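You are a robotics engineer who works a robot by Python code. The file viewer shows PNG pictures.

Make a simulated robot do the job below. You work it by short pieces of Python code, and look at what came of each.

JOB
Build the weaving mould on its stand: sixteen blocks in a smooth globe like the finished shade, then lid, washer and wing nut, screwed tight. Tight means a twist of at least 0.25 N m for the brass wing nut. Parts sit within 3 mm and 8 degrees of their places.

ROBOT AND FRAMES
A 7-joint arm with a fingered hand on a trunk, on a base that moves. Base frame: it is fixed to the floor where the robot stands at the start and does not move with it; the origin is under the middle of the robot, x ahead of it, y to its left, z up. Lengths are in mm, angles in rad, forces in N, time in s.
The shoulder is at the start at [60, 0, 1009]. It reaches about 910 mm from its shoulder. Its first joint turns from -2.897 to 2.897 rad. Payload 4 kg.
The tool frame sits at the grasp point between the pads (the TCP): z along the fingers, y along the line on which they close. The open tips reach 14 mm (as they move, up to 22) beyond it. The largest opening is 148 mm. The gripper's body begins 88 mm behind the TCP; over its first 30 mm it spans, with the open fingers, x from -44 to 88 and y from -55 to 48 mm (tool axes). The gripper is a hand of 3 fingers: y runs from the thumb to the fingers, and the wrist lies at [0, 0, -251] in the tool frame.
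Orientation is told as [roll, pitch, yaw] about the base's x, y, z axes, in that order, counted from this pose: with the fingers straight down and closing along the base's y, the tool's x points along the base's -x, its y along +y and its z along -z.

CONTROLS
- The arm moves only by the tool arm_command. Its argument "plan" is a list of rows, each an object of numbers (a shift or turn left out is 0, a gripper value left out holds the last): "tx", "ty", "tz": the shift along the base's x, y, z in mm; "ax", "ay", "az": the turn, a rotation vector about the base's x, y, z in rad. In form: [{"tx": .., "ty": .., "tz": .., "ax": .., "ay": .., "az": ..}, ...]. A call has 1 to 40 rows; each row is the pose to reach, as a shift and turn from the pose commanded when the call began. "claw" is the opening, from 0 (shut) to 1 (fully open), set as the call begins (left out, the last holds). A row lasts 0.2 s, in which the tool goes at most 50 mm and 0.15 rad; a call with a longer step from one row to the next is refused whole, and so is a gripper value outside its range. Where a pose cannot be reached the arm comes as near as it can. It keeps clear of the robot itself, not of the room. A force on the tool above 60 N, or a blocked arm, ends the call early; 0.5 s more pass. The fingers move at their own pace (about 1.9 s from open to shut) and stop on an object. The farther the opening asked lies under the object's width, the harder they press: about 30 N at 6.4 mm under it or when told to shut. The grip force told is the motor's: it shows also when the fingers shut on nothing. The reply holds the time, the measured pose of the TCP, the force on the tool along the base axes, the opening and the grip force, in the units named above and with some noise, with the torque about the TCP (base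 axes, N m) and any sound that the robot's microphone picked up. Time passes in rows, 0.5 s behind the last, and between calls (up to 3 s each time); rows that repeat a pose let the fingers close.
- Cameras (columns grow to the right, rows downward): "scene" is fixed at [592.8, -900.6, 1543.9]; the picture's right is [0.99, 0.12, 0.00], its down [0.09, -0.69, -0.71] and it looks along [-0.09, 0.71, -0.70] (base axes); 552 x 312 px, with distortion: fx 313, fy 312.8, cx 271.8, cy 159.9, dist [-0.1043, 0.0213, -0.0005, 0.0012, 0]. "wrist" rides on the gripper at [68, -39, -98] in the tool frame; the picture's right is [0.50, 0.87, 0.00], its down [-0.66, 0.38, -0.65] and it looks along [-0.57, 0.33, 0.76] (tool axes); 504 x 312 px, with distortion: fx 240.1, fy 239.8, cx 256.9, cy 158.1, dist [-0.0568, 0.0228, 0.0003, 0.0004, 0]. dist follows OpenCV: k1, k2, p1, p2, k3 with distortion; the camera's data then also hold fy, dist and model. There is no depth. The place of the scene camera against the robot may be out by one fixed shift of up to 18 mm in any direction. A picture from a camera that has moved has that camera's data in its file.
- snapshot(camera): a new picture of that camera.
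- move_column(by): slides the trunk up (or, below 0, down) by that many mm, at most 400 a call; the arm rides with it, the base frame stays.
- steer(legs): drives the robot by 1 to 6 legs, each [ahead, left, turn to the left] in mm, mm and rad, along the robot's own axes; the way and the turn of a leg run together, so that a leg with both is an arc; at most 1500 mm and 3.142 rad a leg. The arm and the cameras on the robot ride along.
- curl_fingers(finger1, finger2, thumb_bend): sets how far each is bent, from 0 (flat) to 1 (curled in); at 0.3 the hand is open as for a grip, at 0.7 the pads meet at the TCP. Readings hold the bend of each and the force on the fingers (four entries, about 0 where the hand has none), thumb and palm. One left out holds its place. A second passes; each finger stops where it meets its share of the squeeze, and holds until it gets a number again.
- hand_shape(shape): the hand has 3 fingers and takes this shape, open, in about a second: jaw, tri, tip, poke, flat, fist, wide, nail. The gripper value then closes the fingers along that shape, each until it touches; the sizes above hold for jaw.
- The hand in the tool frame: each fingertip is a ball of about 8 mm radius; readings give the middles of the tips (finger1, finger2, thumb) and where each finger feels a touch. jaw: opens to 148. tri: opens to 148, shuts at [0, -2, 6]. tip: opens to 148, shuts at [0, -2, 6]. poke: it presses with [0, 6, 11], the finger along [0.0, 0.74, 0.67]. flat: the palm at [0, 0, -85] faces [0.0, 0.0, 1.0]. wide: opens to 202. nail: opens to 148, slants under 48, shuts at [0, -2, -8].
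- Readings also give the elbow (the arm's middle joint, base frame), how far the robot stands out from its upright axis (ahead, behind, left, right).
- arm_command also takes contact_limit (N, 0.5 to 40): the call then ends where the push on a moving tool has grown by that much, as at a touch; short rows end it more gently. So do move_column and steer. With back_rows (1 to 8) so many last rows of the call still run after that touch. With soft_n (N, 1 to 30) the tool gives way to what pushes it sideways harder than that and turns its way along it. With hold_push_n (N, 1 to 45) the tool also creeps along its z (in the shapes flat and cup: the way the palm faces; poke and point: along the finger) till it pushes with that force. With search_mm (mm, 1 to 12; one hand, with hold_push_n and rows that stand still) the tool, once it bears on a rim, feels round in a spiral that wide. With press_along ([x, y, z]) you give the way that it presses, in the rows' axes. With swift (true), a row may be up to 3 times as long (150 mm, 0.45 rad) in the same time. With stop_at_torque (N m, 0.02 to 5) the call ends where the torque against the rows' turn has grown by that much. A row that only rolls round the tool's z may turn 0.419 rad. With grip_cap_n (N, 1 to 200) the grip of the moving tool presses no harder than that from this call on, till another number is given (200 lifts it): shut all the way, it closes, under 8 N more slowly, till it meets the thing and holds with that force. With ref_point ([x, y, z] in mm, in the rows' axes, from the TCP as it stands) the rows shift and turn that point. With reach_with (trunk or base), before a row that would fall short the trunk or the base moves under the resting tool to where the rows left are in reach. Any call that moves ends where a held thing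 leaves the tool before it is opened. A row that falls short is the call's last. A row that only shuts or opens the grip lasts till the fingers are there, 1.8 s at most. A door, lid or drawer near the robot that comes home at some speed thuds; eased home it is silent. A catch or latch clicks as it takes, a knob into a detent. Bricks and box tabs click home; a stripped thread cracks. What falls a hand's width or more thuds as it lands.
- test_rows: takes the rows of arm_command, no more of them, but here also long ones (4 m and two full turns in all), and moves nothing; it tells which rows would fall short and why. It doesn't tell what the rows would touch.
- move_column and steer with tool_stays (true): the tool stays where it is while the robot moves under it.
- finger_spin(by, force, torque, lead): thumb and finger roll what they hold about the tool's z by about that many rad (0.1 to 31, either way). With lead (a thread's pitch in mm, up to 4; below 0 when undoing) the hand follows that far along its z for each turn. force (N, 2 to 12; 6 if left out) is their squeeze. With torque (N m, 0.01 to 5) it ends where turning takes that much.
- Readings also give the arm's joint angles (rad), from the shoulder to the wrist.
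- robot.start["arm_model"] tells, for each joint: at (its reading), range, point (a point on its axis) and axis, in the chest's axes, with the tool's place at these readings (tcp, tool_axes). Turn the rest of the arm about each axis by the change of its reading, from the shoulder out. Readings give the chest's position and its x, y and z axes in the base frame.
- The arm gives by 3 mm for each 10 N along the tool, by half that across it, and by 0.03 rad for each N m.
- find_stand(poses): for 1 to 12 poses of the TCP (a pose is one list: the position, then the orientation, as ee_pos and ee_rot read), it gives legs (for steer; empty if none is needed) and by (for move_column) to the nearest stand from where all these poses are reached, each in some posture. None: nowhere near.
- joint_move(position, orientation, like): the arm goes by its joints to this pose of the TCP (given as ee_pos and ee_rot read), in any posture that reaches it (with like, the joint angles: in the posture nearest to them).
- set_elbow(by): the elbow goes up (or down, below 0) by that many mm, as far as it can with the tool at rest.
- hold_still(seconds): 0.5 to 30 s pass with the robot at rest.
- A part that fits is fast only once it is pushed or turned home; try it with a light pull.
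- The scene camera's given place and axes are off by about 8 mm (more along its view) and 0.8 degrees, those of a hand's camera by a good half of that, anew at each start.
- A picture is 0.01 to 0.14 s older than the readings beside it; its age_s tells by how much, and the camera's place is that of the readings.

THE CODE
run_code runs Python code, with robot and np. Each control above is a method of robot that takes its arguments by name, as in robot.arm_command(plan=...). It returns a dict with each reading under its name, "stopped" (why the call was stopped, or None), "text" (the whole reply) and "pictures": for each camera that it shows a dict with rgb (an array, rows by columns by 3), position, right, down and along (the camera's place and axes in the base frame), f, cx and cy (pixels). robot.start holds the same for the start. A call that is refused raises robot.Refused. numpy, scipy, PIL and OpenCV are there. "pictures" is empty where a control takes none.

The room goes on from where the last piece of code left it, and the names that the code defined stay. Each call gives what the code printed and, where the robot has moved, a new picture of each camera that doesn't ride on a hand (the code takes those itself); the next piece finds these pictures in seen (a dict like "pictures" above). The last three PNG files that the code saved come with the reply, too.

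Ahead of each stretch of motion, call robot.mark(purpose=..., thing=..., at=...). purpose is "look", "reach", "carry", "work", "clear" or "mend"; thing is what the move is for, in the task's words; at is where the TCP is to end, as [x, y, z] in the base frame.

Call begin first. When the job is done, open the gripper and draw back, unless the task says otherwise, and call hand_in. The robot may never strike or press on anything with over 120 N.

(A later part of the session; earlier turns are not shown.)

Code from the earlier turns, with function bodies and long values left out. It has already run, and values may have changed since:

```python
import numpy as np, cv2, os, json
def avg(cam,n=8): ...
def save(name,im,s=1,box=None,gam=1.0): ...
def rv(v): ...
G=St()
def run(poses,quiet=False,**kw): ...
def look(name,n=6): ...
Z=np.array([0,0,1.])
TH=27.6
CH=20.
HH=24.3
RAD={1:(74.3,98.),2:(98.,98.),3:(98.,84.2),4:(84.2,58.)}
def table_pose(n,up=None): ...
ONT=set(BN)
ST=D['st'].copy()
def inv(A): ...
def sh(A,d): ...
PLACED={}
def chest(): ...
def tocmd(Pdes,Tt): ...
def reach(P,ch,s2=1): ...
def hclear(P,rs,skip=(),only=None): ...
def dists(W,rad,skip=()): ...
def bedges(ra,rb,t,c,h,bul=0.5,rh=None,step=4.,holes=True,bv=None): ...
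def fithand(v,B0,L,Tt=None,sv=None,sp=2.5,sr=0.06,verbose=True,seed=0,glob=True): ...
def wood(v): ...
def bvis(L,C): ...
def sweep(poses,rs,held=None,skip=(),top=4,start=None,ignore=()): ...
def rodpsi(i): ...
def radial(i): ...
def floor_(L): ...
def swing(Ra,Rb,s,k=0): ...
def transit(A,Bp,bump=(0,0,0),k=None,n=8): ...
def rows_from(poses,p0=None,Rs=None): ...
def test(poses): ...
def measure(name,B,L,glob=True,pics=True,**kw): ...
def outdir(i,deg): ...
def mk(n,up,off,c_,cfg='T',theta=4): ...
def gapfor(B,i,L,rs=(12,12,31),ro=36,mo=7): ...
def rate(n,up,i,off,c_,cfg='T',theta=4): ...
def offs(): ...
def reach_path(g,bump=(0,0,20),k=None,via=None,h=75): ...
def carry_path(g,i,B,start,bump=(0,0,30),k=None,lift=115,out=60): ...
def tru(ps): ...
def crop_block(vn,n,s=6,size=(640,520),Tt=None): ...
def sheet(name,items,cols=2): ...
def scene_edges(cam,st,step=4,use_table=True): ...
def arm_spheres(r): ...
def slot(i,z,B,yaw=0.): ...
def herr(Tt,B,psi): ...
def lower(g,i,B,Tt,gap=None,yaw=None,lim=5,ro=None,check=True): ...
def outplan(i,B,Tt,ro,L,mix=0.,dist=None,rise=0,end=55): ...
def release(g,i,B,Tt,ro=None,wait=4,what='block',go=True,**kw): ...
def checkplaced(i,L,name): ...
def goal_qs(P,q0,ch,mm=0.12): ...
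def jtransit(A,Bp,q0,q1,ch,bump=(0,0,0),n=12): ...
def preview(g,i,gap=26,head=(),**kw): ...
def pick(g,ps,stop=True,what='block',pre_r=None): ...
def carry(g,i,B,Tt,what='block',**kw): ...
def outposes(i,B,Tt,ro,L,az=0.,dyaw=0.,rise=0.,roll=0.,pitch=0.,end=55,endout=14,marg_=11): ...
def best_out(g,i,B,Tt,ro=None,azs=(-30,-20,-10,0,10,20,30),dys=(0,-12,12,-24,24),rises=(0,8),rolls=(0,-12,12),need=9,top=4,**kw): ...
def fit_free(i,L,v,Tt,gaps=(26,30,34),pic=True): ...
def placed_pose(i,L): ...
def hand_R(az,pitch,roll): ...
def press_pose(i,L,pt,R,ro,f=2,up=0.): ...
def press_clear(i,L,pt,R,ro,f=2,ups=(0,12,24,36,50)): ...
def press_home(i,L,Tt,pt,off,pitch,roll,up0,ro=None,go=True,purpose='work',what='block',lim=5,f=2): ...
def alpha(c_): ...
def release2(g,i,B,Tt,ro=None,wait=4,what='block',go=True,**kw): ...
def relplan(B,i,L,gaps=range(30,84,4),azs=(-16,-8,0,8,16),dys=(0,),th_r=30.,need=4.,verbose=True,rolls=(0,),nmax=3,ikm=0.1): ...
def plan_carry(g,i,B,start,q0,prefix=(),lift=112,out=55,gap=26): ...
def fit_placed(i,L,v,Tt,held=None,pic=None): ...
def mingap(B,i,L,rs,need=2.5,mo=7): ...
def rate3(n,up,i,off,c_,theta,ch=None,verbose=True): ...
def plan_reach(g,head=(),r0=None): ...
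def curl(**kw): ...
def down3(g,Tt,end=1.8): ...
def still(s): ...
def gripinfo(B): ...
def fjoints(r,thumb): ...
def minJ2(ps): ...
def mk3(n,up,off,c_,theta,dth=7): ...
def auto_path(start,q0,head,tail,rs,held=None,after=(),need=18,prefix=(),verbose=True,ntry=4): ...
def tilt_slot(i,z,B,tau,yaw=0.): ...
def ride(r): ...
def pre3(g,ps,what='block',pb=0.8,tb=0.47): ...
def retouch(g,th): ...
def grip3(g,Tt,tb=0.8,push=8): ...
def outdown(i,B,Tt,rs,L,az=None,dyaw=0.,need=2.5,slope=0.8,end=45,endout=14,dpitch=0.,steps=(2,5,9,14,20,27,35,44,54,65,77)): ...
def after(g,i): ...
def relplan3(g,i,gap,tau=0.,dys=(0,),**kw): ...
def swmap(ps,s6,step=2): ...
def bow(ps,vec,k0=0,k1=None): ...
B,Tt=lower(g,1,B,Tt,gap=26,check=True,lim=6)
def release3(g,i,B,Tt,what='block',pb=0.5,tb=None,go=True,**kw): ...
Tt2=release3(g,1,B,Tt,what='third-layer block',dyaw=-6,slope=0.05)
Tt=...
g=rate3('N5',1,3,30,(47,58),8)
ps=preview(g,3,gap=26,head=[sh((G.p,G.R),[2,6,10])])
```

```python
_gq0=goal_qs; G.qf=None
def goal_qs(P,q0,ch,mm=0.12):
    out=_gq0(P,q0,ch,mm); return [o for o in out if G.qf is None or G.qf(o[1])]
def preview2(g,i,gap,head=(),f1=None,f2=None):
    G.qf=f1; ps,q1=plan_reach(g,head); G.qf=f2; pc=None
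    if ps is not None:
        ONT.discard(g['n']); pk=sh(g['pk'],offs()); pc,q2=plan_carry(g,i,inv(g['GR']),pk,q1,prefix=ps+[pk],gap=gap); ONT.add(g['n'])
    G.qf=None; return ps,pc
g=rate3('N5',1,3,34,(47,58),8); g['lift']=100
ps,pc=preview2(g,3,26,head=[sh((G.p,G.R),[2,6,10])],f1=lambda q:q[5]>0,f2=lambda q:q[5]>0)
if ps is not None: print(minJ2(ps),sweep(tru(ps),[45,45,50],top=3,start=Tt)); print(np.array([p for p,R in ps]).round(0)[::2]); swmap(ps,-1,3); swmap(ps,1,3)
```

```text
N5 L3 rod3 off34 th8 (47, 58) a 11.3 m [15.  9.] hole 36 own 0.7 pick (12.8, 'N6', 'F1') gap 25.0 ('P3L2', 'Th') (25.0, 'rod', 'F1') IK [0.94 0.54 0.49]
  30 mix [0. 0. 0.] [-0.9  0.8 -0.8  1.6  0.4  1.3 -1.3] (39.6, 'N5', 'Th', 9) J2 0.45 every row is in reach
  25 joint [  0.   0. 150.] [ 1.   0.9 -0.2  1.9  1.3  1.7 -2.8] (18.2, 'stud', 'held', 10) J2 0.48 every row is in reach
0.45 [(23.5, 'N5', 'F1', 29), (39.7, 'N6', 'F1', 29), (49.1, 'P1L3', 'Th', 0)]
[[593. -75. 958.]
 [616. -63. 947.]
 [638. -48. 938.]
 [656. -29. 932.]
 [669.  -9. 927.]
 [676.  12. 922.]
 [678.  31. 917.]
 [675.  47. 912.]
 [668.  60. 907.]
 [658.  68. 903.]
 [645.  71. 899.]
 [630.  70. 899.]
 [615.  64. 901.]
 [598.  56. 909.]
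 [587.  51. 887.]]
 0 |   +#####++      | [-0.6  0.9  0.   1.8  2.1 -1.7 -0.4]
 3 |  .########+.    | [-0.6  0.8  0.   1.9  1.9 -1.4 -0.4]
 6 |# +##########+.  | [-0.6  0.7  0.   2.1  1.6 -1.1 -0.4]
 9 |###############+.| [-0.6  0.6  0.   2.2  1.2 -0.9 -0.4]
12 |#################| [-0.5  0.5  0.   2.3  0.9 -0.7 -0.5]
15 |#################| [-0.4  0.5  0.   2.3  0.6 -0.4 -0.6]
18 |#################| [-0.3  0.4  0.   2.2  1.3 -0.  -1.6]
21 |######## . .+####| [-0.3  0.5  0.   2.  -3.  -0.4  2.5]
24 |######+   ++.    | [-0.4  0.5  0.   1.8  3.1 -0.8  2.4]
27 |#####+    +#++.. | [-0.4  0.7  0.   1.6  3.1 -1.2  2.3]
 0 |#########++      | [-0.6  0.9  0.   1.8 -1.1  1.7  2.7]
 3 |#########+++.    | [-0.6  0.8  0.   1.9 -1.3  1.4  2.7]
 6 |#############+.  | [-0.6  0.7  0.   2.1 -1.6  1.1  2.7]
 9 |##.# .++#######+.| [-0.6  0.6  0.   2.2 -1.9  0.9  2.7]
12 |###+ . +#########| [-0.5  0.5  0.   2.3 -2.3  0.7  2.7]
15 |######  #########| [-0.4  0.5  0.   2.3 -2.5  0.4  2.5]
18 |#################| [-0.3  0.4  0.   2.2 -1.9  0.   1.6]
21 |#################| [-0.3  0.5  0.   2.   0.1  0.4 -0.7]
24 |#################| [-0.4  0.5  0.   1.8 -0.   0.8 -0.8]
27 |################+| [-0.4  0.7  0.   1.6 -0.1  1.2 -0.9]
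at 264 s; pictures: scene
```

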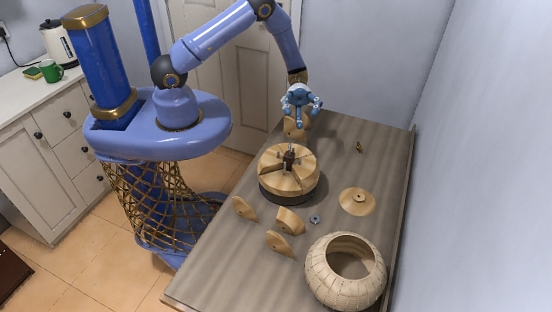

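```python
Tt=pre3(g,ps,'third-layer block',pb=0.7)
if Tt is not None:
    retouch(g,12); t=test([tocmd(g['pk'],Tt)]); print(t)
    if 'every row' in t and G.r['joint angles'][5]>0: B,Tt=grip3(g,Tt,push=4)
```

```text
time_s=265.5; stopped=None; ee_pos=[587.1, -80.7, 951.0]; ee_rot=[1.443, -0.012, -3.026]; wrist_force=[0.3, -0.3, 0.1]; moment=[-0.02, 0.03, -0.01]; width=47.1; grip_force=0.0; fingertips=[[15.4, 8.3, 9.2], [-14.7, 9.2, 7.9], [0.0, -50.4, 7.0]]; finger forces=[0.0, 0.0, 0.0, 0.1, 0.0, 0.0]; joint angles=[-0.475, 0.941, 0.164, 1.765, 1.993, -1.752, -0.356]
bend [0.63, 0.64, 0.47] touch None
time_s=271.9; stopped=None; ee_pos=[584.7, 51.4, 871.3]; ee_rot=[-0.261, 0.192, -0.281]; wrist_force=[0.3, -0.2, -0.5]; moment=[-0.03, -0.01, -0.01]; width=40.2; grip_force=0.0; fingertips=[[7.4, 4.0, 7.2], [-7.0, 3.9, 6.2], [0.0, -50.4, 7.0]]; finger forces=[0.0, 0.0, 0.0, 0.0, 0.0, 0.0]; joint angles=[-0.719, 0.791, -0.461, 1.613, 0.239, 1.121, -1.121]
bend [0.69, 0.7, 0.47]
pre {'n': 230, 'nst': 5, 'med': 0.19, 'd': array([-0.36,  0.24,  1.31]), 'mrad': array([-0.3,  1.5, -0.2]), 'yaw': 0.0, 'sd': array([0.09, 0.07, 0.15, 0.17])} cmd-true [ 1.1 -0.3  0.2]
rt 37.2 tips in block [[54.2, 38.7, 34.3], [52.4, 53.1, 34.5], [64.1, 48.2, -18.8]]
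every row is in reach
time_s=273.5; stopped=None; ee_pos=[581.0, 55.2, 823.9]; ee_rot=[-0.209, 0.187, -0.28]; wrist_force=[0.6, 1.2, -0.6]; moment=[0.01, 0.0, -0.01]; width=40.2; grip_force=0.1; fingertips=[[7.4, 4.0, 7.2], [-7.0, 3.9, 6.2], [0.0, -50.4, 7.0]]; finger forces=[0.1, 0.0, 0.1, 0.1, 0.1, 0.0]; joint angles=[-0.696, 0.857, -0.431, 1.663, 0.319, 0.983, -1.171]
bend [0.69, 0.7, 0.47] touch None
time_s=274.7; stopped=None; ee_pos=[580.9, 55.0, 824.4]; ee_rot=[-0.211, 0.187, -0.28]; wrist_force=[1.0, -0.4, 1.0]; moment=[-0.01, 0.02, 0.01]; width=25.0; grip_force=13.4; fingertips=[[7.3, 7.2, 5.8], [-7.8, 7.1, 7.2], [0.8, -33.0, 9.6]]; finger forces=[6.8, 6.7, 0.0, 0.0, 13.5, 0.0]; joint angles=[-0.698, 0.855, -0.433, 1.662, 0.318, 0.984, -1.171]
bend [0.69, 0.69, 0.61] touch [[7.9, 1.7, 11.4], [-6.4, 1.1, 11.4], [0.2, -27.5, 9.0]]
hand {'sc': [265, 265, 265], 'd': array([-1.1,  0.4,  0.2]), 'rot': array([-0.4, -1.8, -0.4])} {'n': [81, 115], 'med': [0.11, 0.16], 'soff': array([-0.04,  0.05]), 'd': array([ 0., -0., -0.]), 'sdhole': array([0.65, 0.2 , 0.59]), 'sdrot': array([0.25, 0.52, 0.18]), 'tilt': 10.3, 'tp': array([-0.3, -0.7,  0.4])}
locate {'n': 83, 'nst': 0, 'med': 0.17, 'd': array([ 0.42, -0.15, -0.33]), 'mrad': array([1.2, 2.8, 1.7]), 'yaw': 0.0, 'sd': array([0.13, 0.14, 0.22, 0.17])} cmd-true [ 1.6 -0.8 -0.7]
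vs table [0.  0.1 2.9] [-0.2 -1.9 -0.4]
tips in block [[56.6, 38.5, 34.6], [52.3, 53.0, 34.4], [58.6, 46.0, -5.5]] tilt 10.3
at 275 s; pictures: scene, a.png, b.png
```

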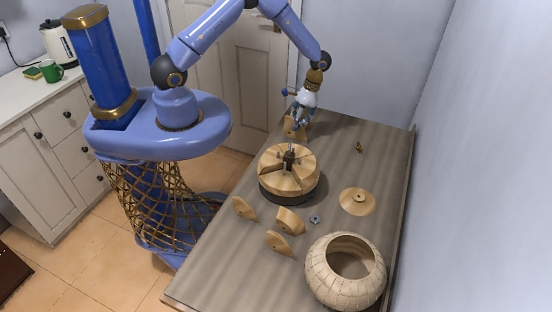

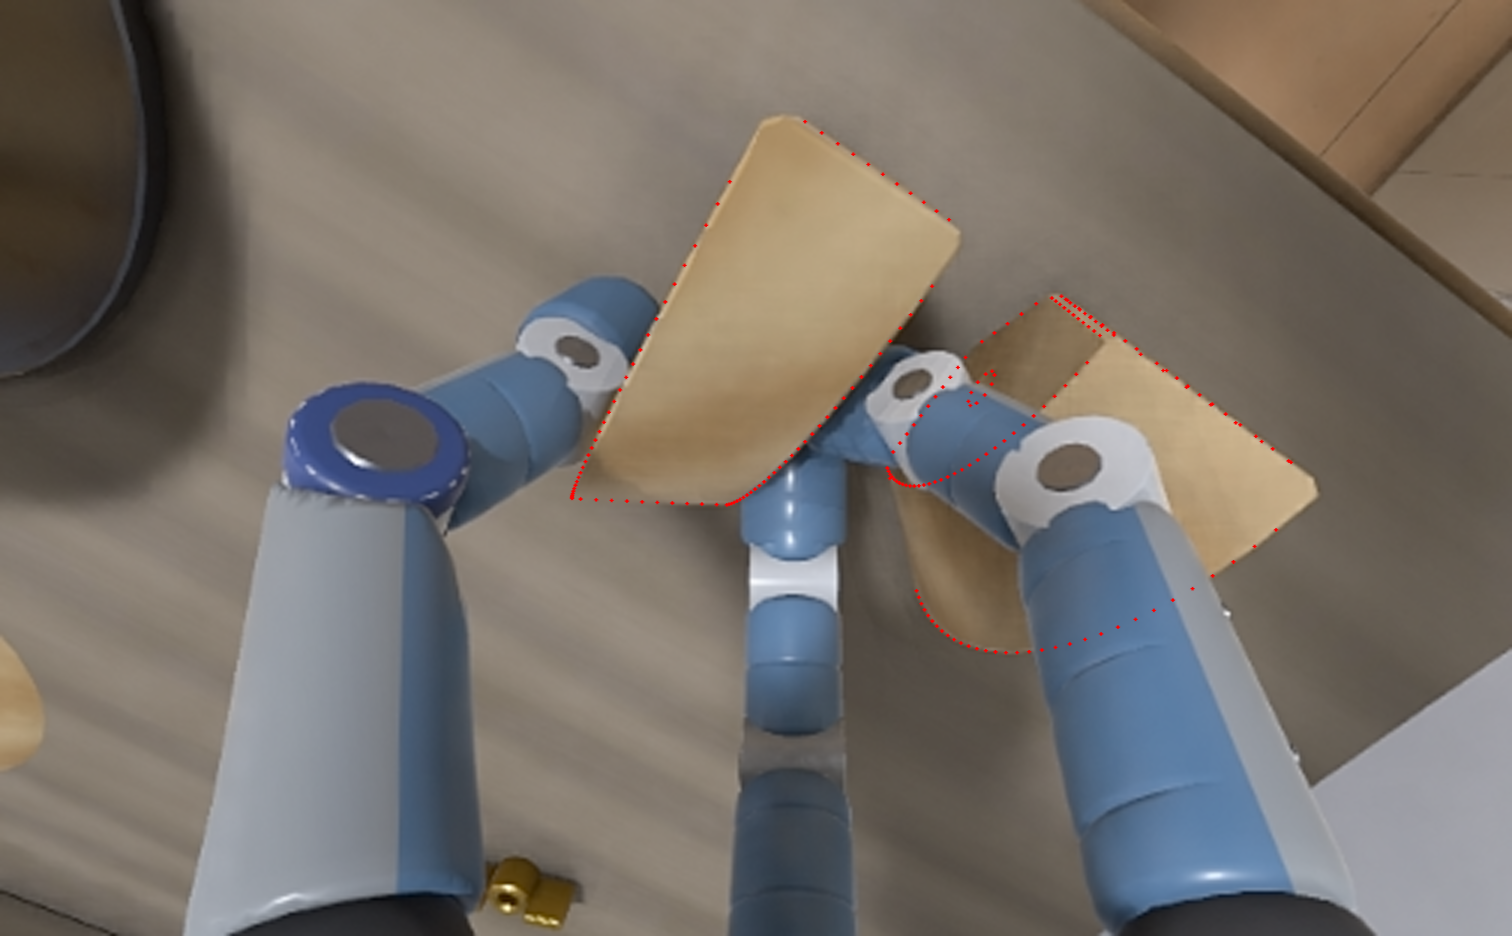

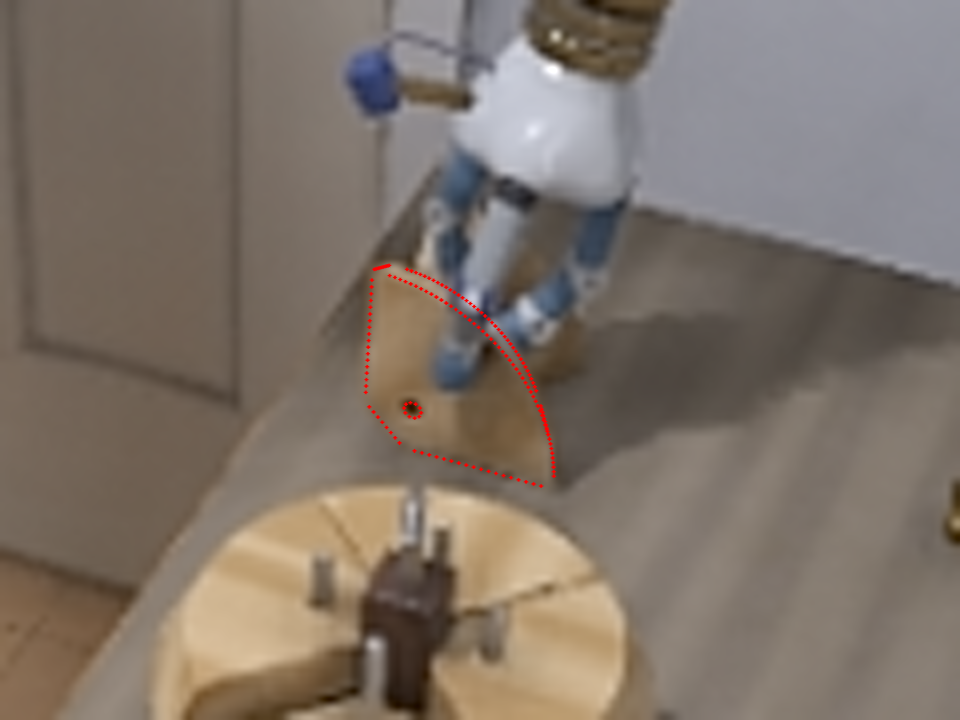

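```python
G.qf=lambda q:q[5]>0
B,Tt=carry(g,3,B,Tt,what='third-layer block',gap=26); G.qf=None; gripinfo(B); print(G.r['bend'],G.r.get('touch')); print(mingap(B,3,3,[10,10,32]))
```

```text
24 lag [  0.   0. 100.] [ 1.2  0.8  0.   1.9  1.2  1.5 -2.8] (27.7, 'stud', 'held', 10) J2 0.45 every row is in reach
[(11.3, 'post', 'held', 22), (11.5, 'stud', 'held', 22), (17.0, 'rod', 'held', 22)]
time_s=279.9; stopped=None; ee_pos=[532.5, -280.2, 936.7]; ee_rot=[1.387, -0.015, -0.866]; wrist_force=[-0.1, 0.9, -1.1]; moment=[-0.02, 0.03, 0.0]; width=24.6; grip_force=14.8; fingertips=[[7.5, 4.8, 4.9], [-7.0, 4.4, 7.0], [-0.8, -33.8, 10.0]]; finger forces=[7.4, 7.7, 0.0, 0.0, 14.7, 0.0]; joint angles=[0.878, 0.85, -0.276, 2.089, 1.389, 1.632, -2.979]
hand {'sc': [295, 295, 295], 'd': array([ 0.8, -1. , -1.8]), 'rot': array([ 1. , -1.7, -1.5])} {'n': [85, 102], 'med': [0.15, 0.14], 'soff': array([-0.01,  0.07]), 'd': array([-0.1, -0. ,  0.1]), 'sdhole': array([0.52, 0.18, 0.44]), 'sdrot': array([0.21, 0.38, 0.19]), 'tilt': 8.5, 'tp': array([-0.2,  1.2, -0.4])}
locate {'n': 202, 'nst': 33, 'med': 0.35, 'd': array([-0.42, -0.16, -0.81]), 'mrad': array([-2.1,  0.6, -1.9]), 'yaw': 0.01, 'sd': array([0.33, 0.19, 0.19, 0.16])} cmd-true [ 2.8 -0.4  0.7]
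hole (array([  1.98,  -0.02, 904.67]), array([ 1.3 , -1.81, -1.56]))
placed rod0 L3: yaw 0.1+-0.3 dz -0.6 dxy [0. 0.] n [138, 39] good 114
placed rod2 L3: yaw -1.5+-1.0 dz 0.4 dxy [0.  0.2] n [19, 0] good 16
tips in block [[58.0, 40.1, 34.1], [52.8, 53.8, 33.4], [56.8, 48.3, -4.8]] tilt 8.5
[0.7, 0.7, 0.61] [[7.0, -0.2, 10.7], [-6.8, 1.0, 9.6], [0.3, -29.7, 9.9]]
(np.float64(23.0), ('P3L2', 'Th'))
at 280 s; pictures: scene, a.png, b.png
```

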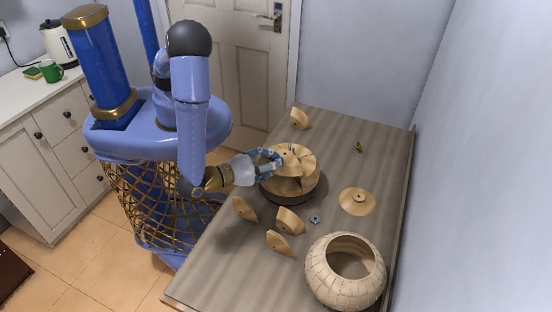

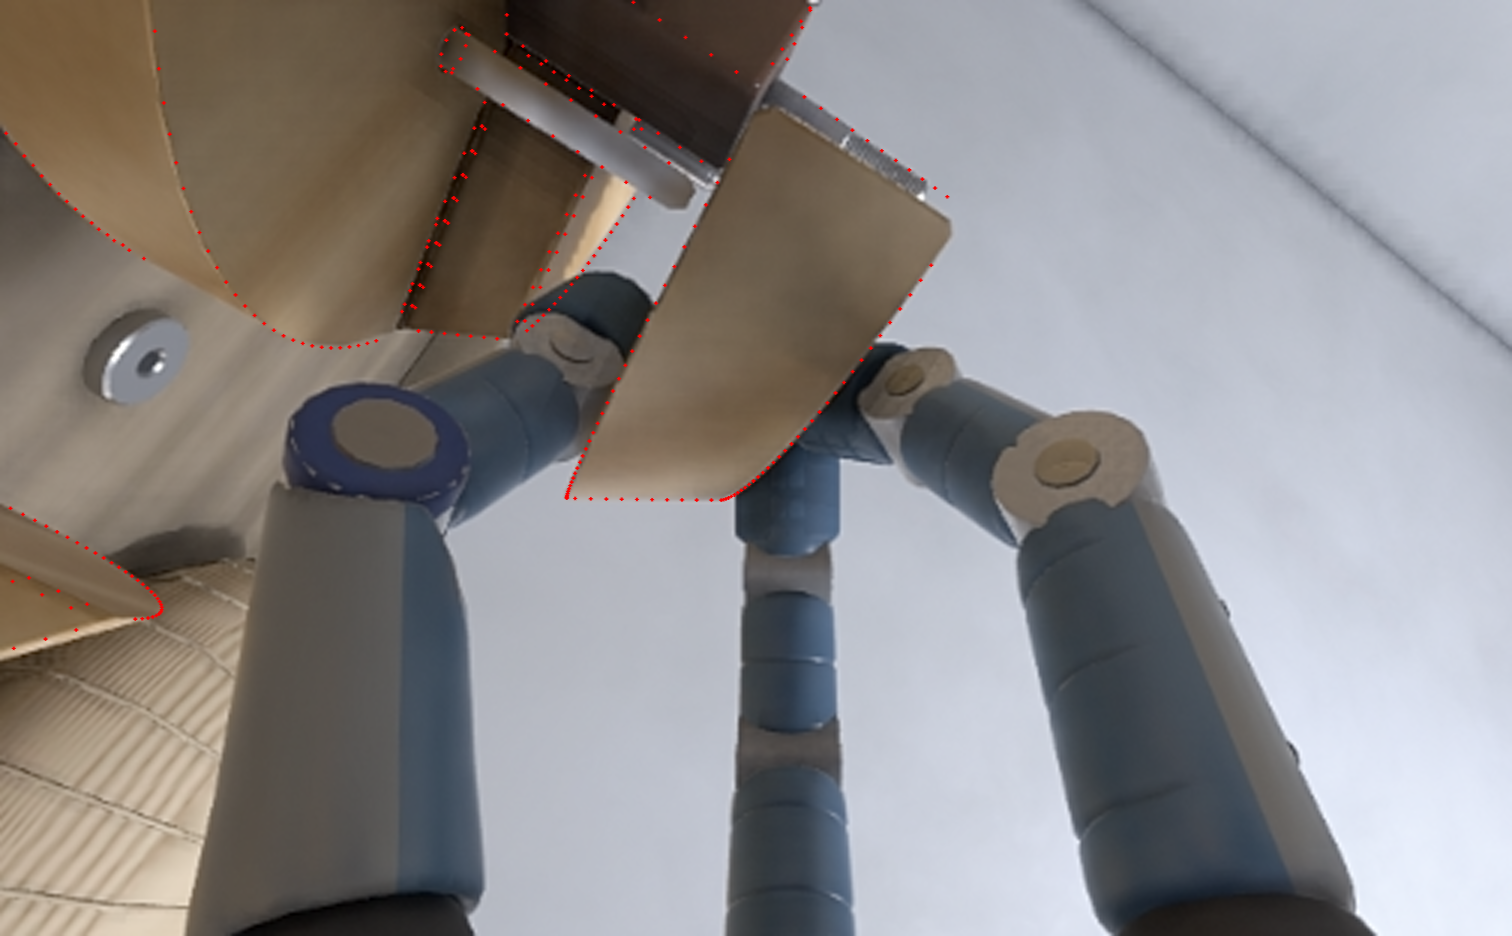

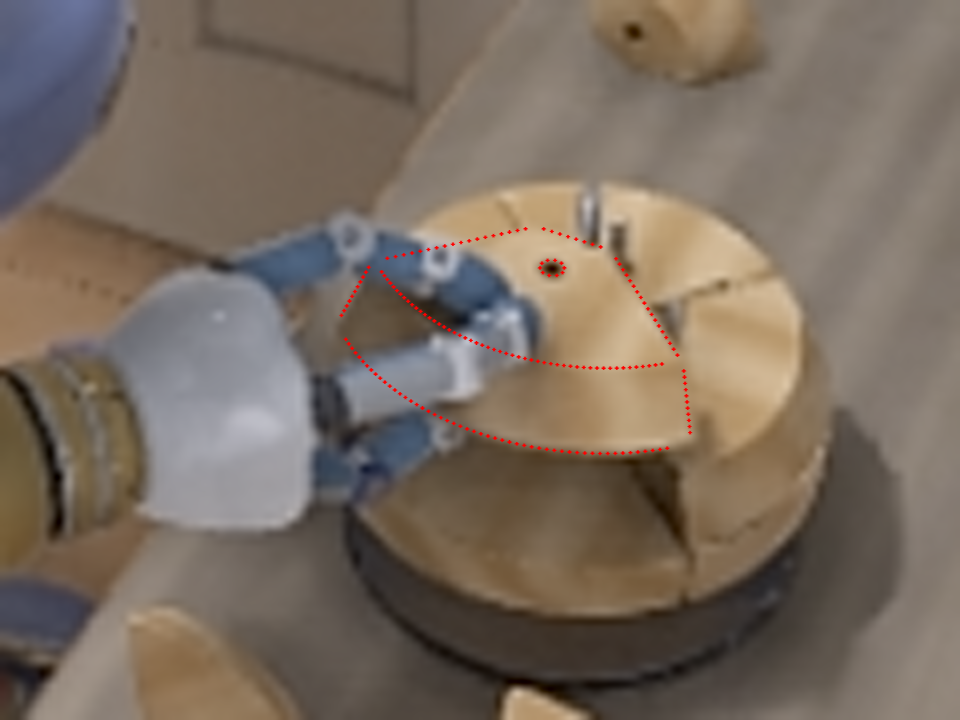

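```python
B,Tt=lower(g,3,B,Tt,gap=24.5,check=True,lim=6); gripinfo(B)
for dy in (0,-6): release3(g,3,B,Tt,dyaw=dy,slope=0.05,go=False)
```

```text
gap 24.5 ('P3L2', 'Th') yaw 0.2 every row is in reach
time_s=282.1; stopped=None; ee_pos=[535.0, -281.6, 899.9]; ee_rot=[1.421, 0.005, -0.837]; wrist_force=[-0.5, -0.7, -0.5]; moment=[0.0, 0.0, 0.0]; width=24.6; grip_force=15.7; fingertips=[[7.5, 4.8, 4.9], [-7.0, 4.4, 7.0], [-0.8, -33.8, 10.0]]; finger forces=[7.8, 8.4, 0.1, 0.1, 15.0, 0.0]; joint angles=[0.902, 0.988, -0.241, 1.997, 1.386, 1.649, -3.007]
hand {'sc': None, 'd': array([-0.1, -0. , -0.2]), 'rot': array([ 0.4, -0.1,  1. ])} {'n': [81, 107], 'med': [0.18, 0.09], 'soff': array([0.  , 0.12]), 'd': array([-0.5,  0. ,  0.3]), 'sdhole': array([0.56, 0.21, 0.48]), 'sdrot': array([0.23, 0.42, 0.22]), 'tilt': 8.8, 'tp': array([0.6, 0.3, 0.1])}
locate {'n': 168, 'nst': 37, 'med': 0.44, 'd': array([-0.74, -0.46, -0.85]), 'mrad': array([-1.5,  0.3,  0.6]), 'yaw': -0.05, 'sd': array([0.2 , 0.14, 0.14, 0.16])} cmd-true [ 2.6  0.4 -0.3]
hole (array([ -0.06,   0.29, 869.58]), array([0.1 , 0.23, 1.14])) gap 25.7
tips in block [[58.3, 40.1, 34.1], [53.4, 53.9, 33.3], [57.5, 48.2, -4.9]] tilt 8.8
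35.0 [0. 0. 0. 0. 0. 0. 0.] -8 [(4.8, 'P3L2', 'Th', 0), (11.0, 'N3', 'cam', 6), (31.0, 'rod', 'Th', 0)] [(14.5, 'N3', 'cam', 0)] every row is in reach
NOT MOVED
35.0 [0. 0. 0. 0. 0. 0. 0.] -8 [(4.8, 'P3L2', 'Th', 0), (17.4, 'N3', 'cam', 6), (31.0, 'rod', 'Th', 0)] [(18.6, 'N3', 'cam', 0)] every row is in reach
NOT MOVED
at 282 s; pictures: scene, a.png, b.png
```

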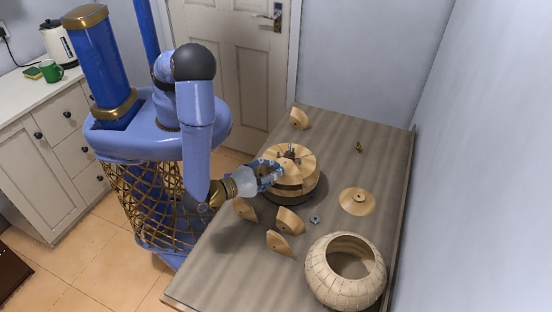

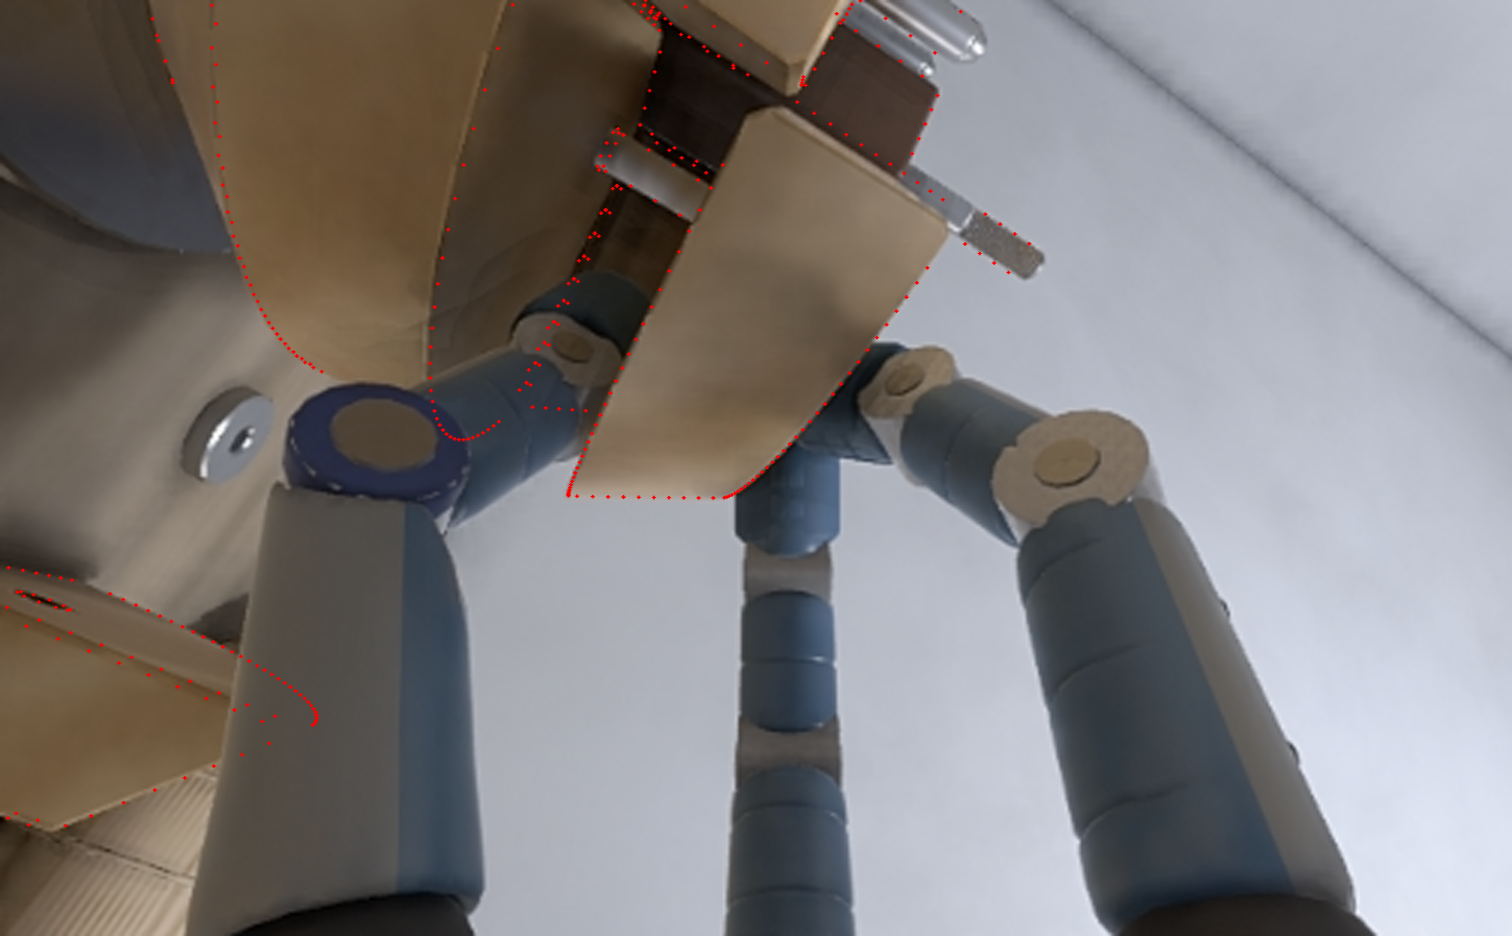

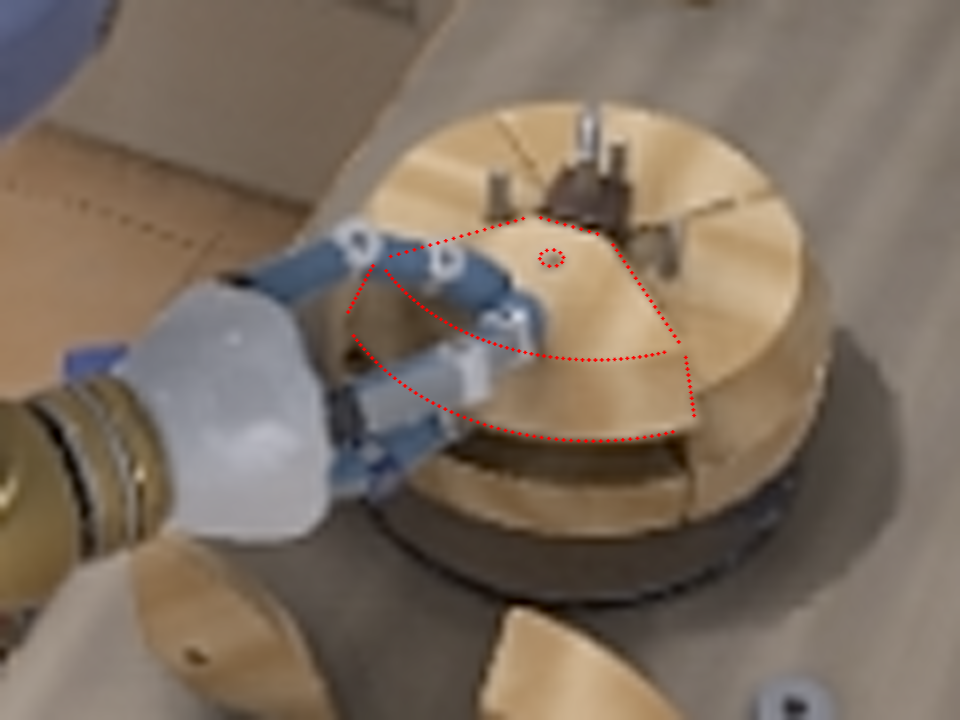

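```python
Tt2=release3(g,3,B,Tt,what='third-layer block',dyaw=-5,slope=0.05,end=30)
if Tt2 is not None: Tt=Tt2
```

```text
35.0 [0. 0. 0. 0. 0. 0. 0.] -8 [(4.8, 'P3L2', 'Th', 0), (16.2, 'N3', 'cam', 6), (31.0, 'rod', 'Th', 0)] [(17.1, 'N3', 'cam', 0)] every row is in reach
time_s=283.3; stopped=None; ee_pos=[535.2, -281.6, 899.7]; ee_rot=[1.42, 0.005, -0.838]; wrist_force=[-1.1, 0.0, -1.0]; moment=[0.04, 0.03, -0.01]; width=44.0; grip_force=0.5; fingertips=[[28.1, 16.6, 6.0], [-27.8, 17.6, 5.9], [-0.5, -35.2, 11.5]]; finger forces=[0.1, 0.0, 0.1, 0.0, 0.9, 0.0]; joint angles=[0.901, 0.988, -0.241, 1.997, 1.388, 1.649, -3.007]
bend [0.57, 0.57, 0.61] touch [None, None, [0.0, -28.1, 11.0]]
time_s=285.8; stopped=None; ee_pos=[515.1, -326.0, 940.4]; ee_rot=[1.424, 0.0, -0.926]; wrist_force=[0.5, 0.0, -0.4]; moment=[-0.01, -0.01, -0.02]; width=52.6; grip_force=0.1; fingertips=[[37.2, 22.1, 5.4], [-38.0, 22.3, 6.5], [0.3, -33.3, 11.6]]; finger forces=[0.0, 0.1, 0.0, 0.0, 0.1, 0.1]; joint angles=[1.025, 0.881, -0.227, 2.0, 1.344, 1.656, -2.916]
[]
rod3 L3: yaw -0.3 gap -0.2+-0.2 dxy [-0.2 -0.3] droop 0.2 side 0.0 n [135, 86] good 126
placed rod3 L3: yaw 0.5+-0.4 dz -0.3 dxy [-0.1 -0.5] n [133, 83] good 128
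at 286 s; pictures: scene, a.png, b.png, c.png
```

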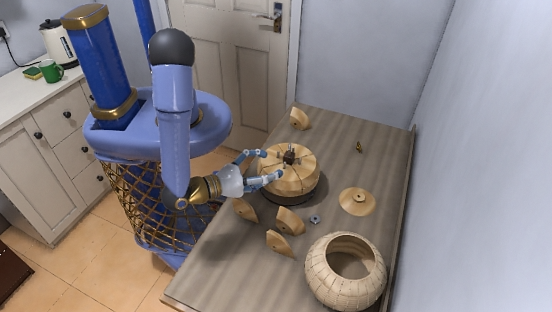

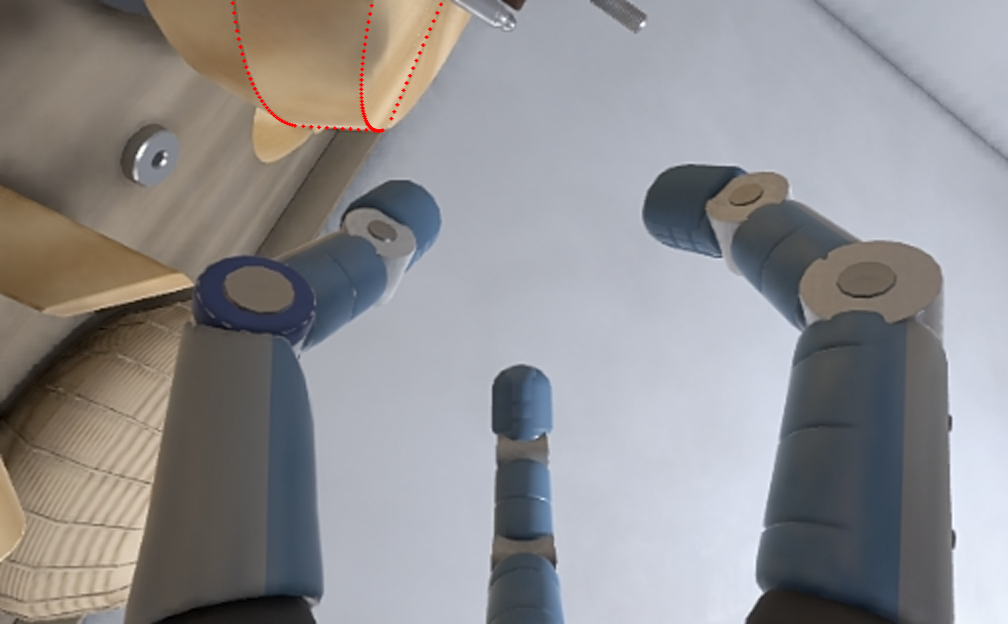

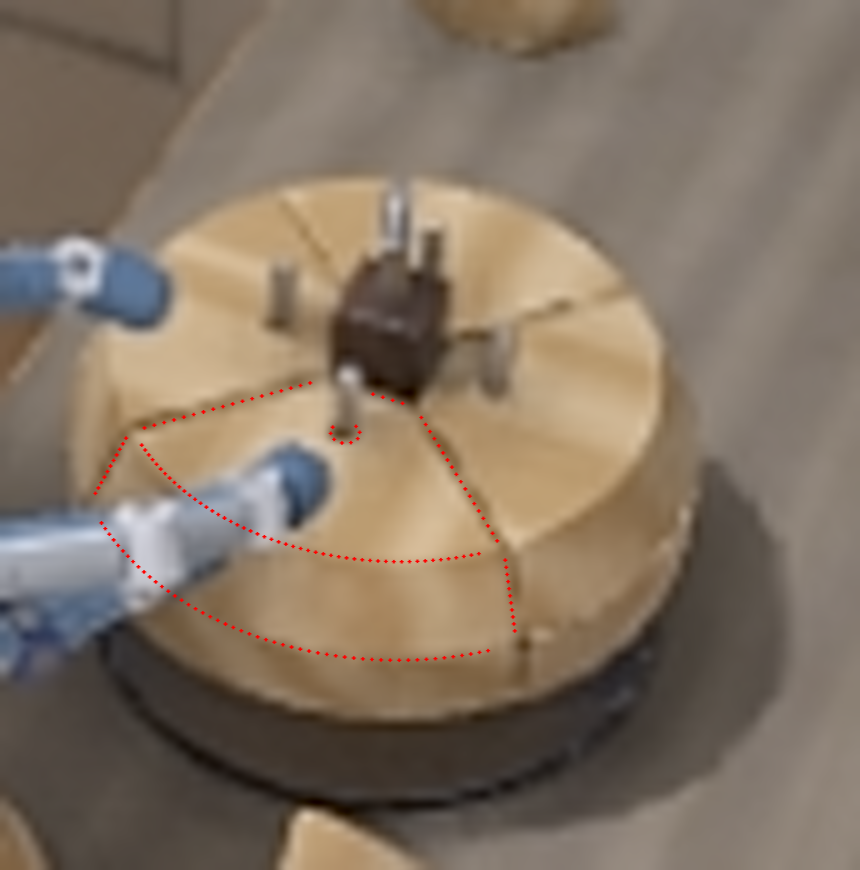

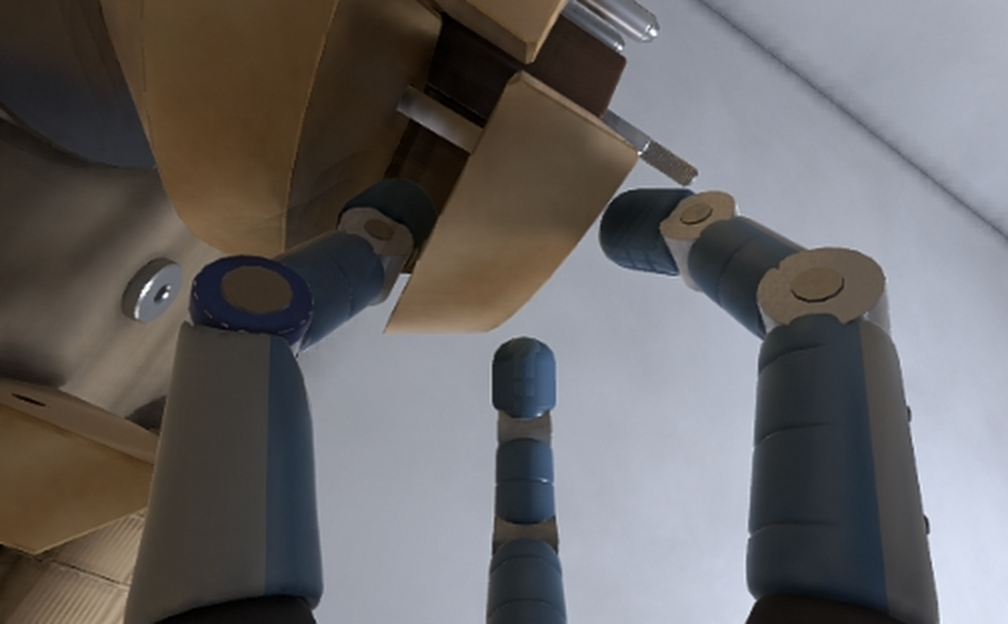

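```python
G.tau=0.
_slot0=slot
def slot(i,z,B,yaw=0.):
    P=_slot0(i,z,B,yaw)
    if not G.tau: return P
    b=-P[1][:,2]*[1,1,0]; b/=np.linalg.norm(b); Q=rv(np.cross(b,Z)*np.radians(G.tau)); c=np.r_[ST[:2]+ST[3]*radial(i)[:2],z]
    return c+Q@(P[0]-c)+b*0.06*G.tau,Q@P[1]
def thumb_pts(tip=(0,-33.,9.5)):
    r_=-tip[1]; J=[np.array([56.3+(r_-32)*0.55,-41.3+(tip[2]-9)*0.3]),np.array([40.7+(r_-32)*0.8,-11.+(tip[2]-9)]),np.array([r_,tip[2]])]; out=[]
    for a,b,ra,rb in ((J[0],J[1],8.8,8.2),(J[1],J[2],8.2,8.0)):
        for s in np.linspace(0,1,12): q=a+(b-a)*s; out.append([0,-q[0],q[1],ra+(rb-ra)*s])
    return np.array(out)
def thumb_clear(P,tip=(0,-33.,9.5)):
    S=thumb_pts(tip); d=dists(S[:,:3]@P[1].T+P[0],S[:,3]); return sorted((round(float(v.min()),1),k) for k,v in d.items())[:2]
def block_clear(P,B,L=4):
    E_,K=bedges(*RAD[L],TH,CH,HH,holes=False,step=2); W=(E_[:,0]@B[1].T+B[0])@P[1].T+P[0]; d=dists(W,np.zeros(len(W))); return sorted((round(float(v.min()),1),k) for k,v in d.items() if k!='rod')[:3]
PAIR=np.array([[7,0.5,10.],[-7,0.5,10.]])
def rate4(n,up,i,off,c_,tau,theta=8.5):
    G.tau=tau; g=mk3(n,up,off,c_,theta,dth=3.5); g['tau']=tau; had=n in ONT; ONT.discard(n); ch=chest(); B=inv(g['GR'])
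    tp=PAIR@g['GR'][1].T+g['GR'][0]; m=[RAD[4][1]-np.hypot(*q[:2]) for q in tp]; hm=min(np.hypot(*(q[:2]-HH)) for q in tp); cl=hclear(g['pk'],[9,9,50])
    for gp in np.arange(10,40,.5):
        P=slot(i,floor_(4)+gp,B); tc=thumb_clear(P,(0,-32,9))
        if tc[0][0]>=1.5: break
    g['gap']=gp; oth=[x[:3] for x in sweep([P],g['rs'],top=30) if x[2]!='Th'][:2]
    print(n,f'rod{i} off{off} tau{tau}',c_,'m',np.round(m,1),'hole',round(hm,1),'pick',cl,'gap',gp,'eng',round(ST[4]-floor_(4)-gp,1),tc,block_clear(P,B),oth,'IK',[float(reach(Q,ch)[0]) for Q in (g['pk'],P,sh(P,radial(i)*50+Z*30))])
    if had: ONT.add(n)
    return g
for off,c_ in ((25,(36,43)),(35,(34,44))):
    for tau in (6,8,10): rate4('N3',1,3,off,c_,tau)
for off,c_ in ((66,(29,43)),(70,(28,43))):
    for tau in (8,10,12): rate4('F2',1,0,off,c_,tau)
for tau in (8,10,12): rate4('F3',-1,2,62,(30,43),tau)
for tau in (6,8): rate4('N6',-1,1,25,(36,43),tau)
```

```text
N3 rod3 off25 tau6 (36, 43) m [10.8  5.6] hole 15.1 pick (13.7, 'P3L2', 'F2') gap 18.5 eng 6.7 [(1.6, 'P3L3'), (9.7, 'rod')] [(0.6, 'post'), (9.4, 'stud'), (16.2, 'P3L3')] [(38.1, 'stud', 'F1'), (60.9, 'P1L3', 'F1')] IK [0.63, 0.57, 0.68]
N3 rod3 off25 tau8 (36, 43) m [10.8  5.6] hole 15.1 pick (13.7, 'P3L2', 'F2') gap 16.5 eng 8.7 [(1.8, 'P3L3'), (9.9, 'rod')] [(0.1, 'post'), (8.8, 'stud'), (13.4, 'P3L3')] [(34.5, 'post', 'F1'), (36.9, 'stud', 'F1')] IK [0.63, 0.56, 0.67]
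N3 rod3 off25 tau10 (36, 43) m [10.8  5.6] hole 15.1 pick (13.7, 'P3L2', 'F2') gap 14.5 eng 10.7 [(1.7, 'P3L3'), (10.0, 'rod')] [(-0.1, 'post'), (8.1, 'stud'), (10.6, 'P3L3')] [(32.8, 'post', 'F1'), (35.6, 'stud', 'F1')] IK [0.63, 0.55, 0.66]
N3 rod3 off35 tau6 (34, 44) m [12.   4.8] hole 14.5 pick (18.7, 'P3L2', 'F2') gap 19.0 eng 6.2 [(1.6, 'P3L3'), (9.6, 'rod')] [(0.7, 'post'), (9.6, 'stud'), (16.6, 'P3L3')] [(35.4, 'stud', 'F1'), (60.9, 'P1L3', 'F1')] IK [0.46, 0.41, 0.52]
N3 rod3 off35 tau8 (34, 44) m [12.   4.8] hole 14.5 pick (18.7, 'P3L2', 'F2') gap 17.0 eng 8.2 [(1.6, 'P3L3'), (9.8, 'rod')] [(0.3, 'post'), (9.0, 'stud'), (13.8, 'P3L3')] [(33.7, 'post', 'F1'), (34.0, 'stud', 'F1')] IK [0.46, 0.4, 0.51]
N3 rod3 off35 tau10 (34, 44) m [12.   4.8] hole 14.5 pick (18.7, 'P3L2', 'F2') gap 15.0 eng 10.2 [(1.6, 'P3L3'), (10.0, 'rod')] [(-0.1, 'post'), (8.5, 'stud'), (11.0, 'P3L3')] [(32.0, 'post', 'F1'), (32.6, 'stud', 'F1')] IK [0.46, 0.39, 0.5]
F2 rod0 off66 tau8 (29, 43) m [16.5  4.3] hole 10.1 pick (7.0, 'F3', 'F1') gap 20.5 eng 4.7 [(1.9, 'P0L3'), (4.4, 'P3L3')] [(0.9, 'post'), (10.3, 'stud'), (14.7, 'P0L3')] [(19.5, 'stud', 'F1'), (46.9, 'F3', 'cam')] IK [0.56, 0.28, 0.07]
F2 rod0 off66 tau10 (29, 43) m [16.5  4.3] hole 10.1 pick (7.0, 'F3', 'F1') gap 18.0 eng 7.2 [(1.7, 'P0L3'), (4.7, 'P3L3')] [(0.7, 'post'), (9.9, 'stud'), (10.7, 'P0L3')] [(18.2, 'stud', 'F1'), (29.9, 'post', 'F1')] IK [0.56, 0.3, 0.1]
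F2 rod0 off66 tau12 (29, 43) m [16.5  4.3] hole 10.1 pick (7.0, 'F3', 'F1') gap 15.5 eng 9.7 [(1.5, 'P0L3'), (5.1, 'P3L3')] [(0.5, 'post'), (6.8, 'P0L3'), (7.6, 'P1L3')] [(17.0, 'stud', 'F1'), (27.8, 'post', 'F1')] IK [0.56, 0.33, 0.14]
F2 rod0 off70 tau8 (28, 43) m [17.   4.4] hole 9.8 pick (8.2, 'F3', 'F1') gap 21.0 eng 4.2 [(1.8, 'P0L3'), (3.2, 'P3L3')] [(0.9, 'post'), (10.5, 'stud'), (14.7, 'P0L3')] [(17.9, 'stud', 'F1'), (47.5, 'F3', 'cam')] IK [0.51, 0.36, 0.19]
F2 rod0 off70 tau10 (28, 43) m [17.   4.4] hole 9.8 pick (8.2, 'F3', 'F1') gap 18.5 eng 6.7 [(1.6, 'P0L3'), (3.0, 'P3L3')] [(0.8, 'post'), (10.2, 'stud'), (10.7, 'P0L3')] [(16.8, 'stud', 'F1'), (29.9, 'post', 'F1')] IK [0.51, 0.39, 0.22]
F2 rod0 off70 tau12 (28, 43) m [17.   4.4] hole 9.8 pick (8.2, 'F3', 'F1') gap 16.0 eng 9.2 [(1.5, 'P0L3'), (2.8, 'P3L3')] [(0.6, 'post'), (6.7, 'P0L3'), (7.6, 'P1L3')] [(15.6, 'stud', 'F1'), (27.8, 'post', 'F1')] IK [0.51, 0.42, 0.25]
F3 rod2 off62 tau8 (30, 43) m [ 4.2 16. ] hole 10.4 pick (5.2, 'F2', 'F2') gap 19.5 eng 5.7 [(1.5, 'P2L3'), (7.4, 'rod')] [(0.9, 'post'), (10.1, 'stud'), (14.1, 'P2L3')] [(21.1, 'stud', 'F2'), (31.7, 'post', 'F2')] IK [0.75, 0.27, 0.13]
F3 rod2 off62 tau10 (30, 43) m [ 4.2 16. ] hole 10.4 pick (5.2, 'F2', 'F2') gap 17.5 eng 7.7 [(1.8, 'P2L3'), (7.6, 'rod')] [(0.6, 'post'), (9.7, 'stud'), (10.7, 'P2L3')] [(19.8, 'stud', 'F2'), (30.0, 'post', 'F2')] IK [0.75, 0.26, 0.12]
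F3 rod2 off62 tau12 (30, 43) m [ 4.2 16. ] hole 10.4 pick (5.2, 'F2', 'F2') gap 15.0 eng 10.2 [(1.5, 'P2L3'), (7.7, 'rod')] [(0.3, 'post'), (6.9, 'P2L3'), (7.8, 'P1L3')] [(18.5, 'stud', 'F2'), (27.8, 'post', 'F2')] IK [0.75, 0.26, 0.12]
N6 rod1 off25 tau6 (36, 43) m [ 5.6 10.8] hole 15.1 pick (26.1, 'table', 'F1') gap 18.5 eng 6.7 [(1.6, 'P1L3'), (9.7, 'rod')] [(0.6, 'post'), (9.4, 'stud'), (16.2, 'P1L3')] [(38.1, 'stud', 'F2'), (60.7, 'P3L3', 'F2')] IK [0.83, 0.56, 0.68]
N6 rod1 off25 tau8 (36, 43) m [ 5.6 10.8] hole 15.1 pick (26.1, 'table', 'F1') gap 16.5 eng 8.7 [(1.8, 'P1L3'), (9.9, 'rod')] [(0.1, 'post'), (8.8, 'stud'), (13.4, 'P1L3')] [(34.5, 'post', 'F2'), (36.9, 'stud', 'F2')] IK [0.83, 0.55, 0.67]
at 286 s; pictures: none, as the robot has not moved
```

```python
g=rate4('N3',1,3,30,(35,43.5),8); g['lift']=120; g['pre']=56; g['outk']=0.7
ps,pc=preview2(g,3,17,head=[],f1=lambda q:q[5]>0,f2=lambda q:q[5]>0)
if ps is not None:
    print(minJ2(ps),sweep(tru(ps),[25,25,50],top=3,start=Tt)); print(np.array([p for p,R in ps]).round(0)[::2]); print(np.array([p for p,R in pc]).round(0)[::2])
    nb=table_pose(g['n'],g['up'])[1][:,2]; print(sweep([sh(g['pk'],g['a']*d_+nb*3.5) for d_ in (56,36,22,10,0)],[9,9,50],top=3))
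```

```text
N3 rod3 off30 tau8 (35, 43.5) m [11.4  5.2] hole 14.8 pick (16.2, 'P3L2', 'F2') gap 17.0 eng 8.2 [(1.7, 'P3L3'), (9.8, 'rod')] [(0.3, 'post'), (8.9, 'stud'), (13.8, 'P3L3')] [(34.3, 'post', 'F1'), (35.6, 'stud', 'F1')] IK [0.54, 0.48, 0.59]
  19 lead [0. 0. 0.] [-0.   0.6 -0.7  2.   0.1  0.9 -2. ] (35.2, 'P3L3', 'F2', 11) J2 0.49 every row is in reach
  20 line [0. 0. 0.] [ 1.1  0.7  0.   2.   1.2  1.4 -2.7] (27.7, 'P3L3', 'held', 7) J2 0.45 every row is in reach
0.5 [(26.3, 'P3L2', 'F2', 18), (27.0, 'P3L3', 'F2', 18), (29.0, 'N3', 'Th', 18)]
[[ 515. -327.  938.]
 [ 508. -329.  932.]
 [ 501. -331.  927.]
 [ 494. -333.  922.]
 [ 487. -335.  917.]
 [ 481. -336.  912.]
 [ 476. -338.  908.]
 [ 472. -339.  905.]
 [ 469. -340.  899.]
 [ 464. -338.  862.]]
[[ 457. -336.  827.]
 [ 457. -336.  908.]
 [ 467. -332.  931.]
 [ 478. -326.  937.]
 [ 489. -320.  942.]
 [ 500. -315.  947.]
 [ 510. -310.  952.]
 [ 520. -305.  957.]
 [ 530. -300.  961.]
 [ 542. -272.  947.]]
[(3.5, 'N3', 'F1', 4), (13.2, 'P3L2', 'F2', 4), (13.8, 'P3L3', 'F2', 4)]
at 286 s; pictures: scene
```

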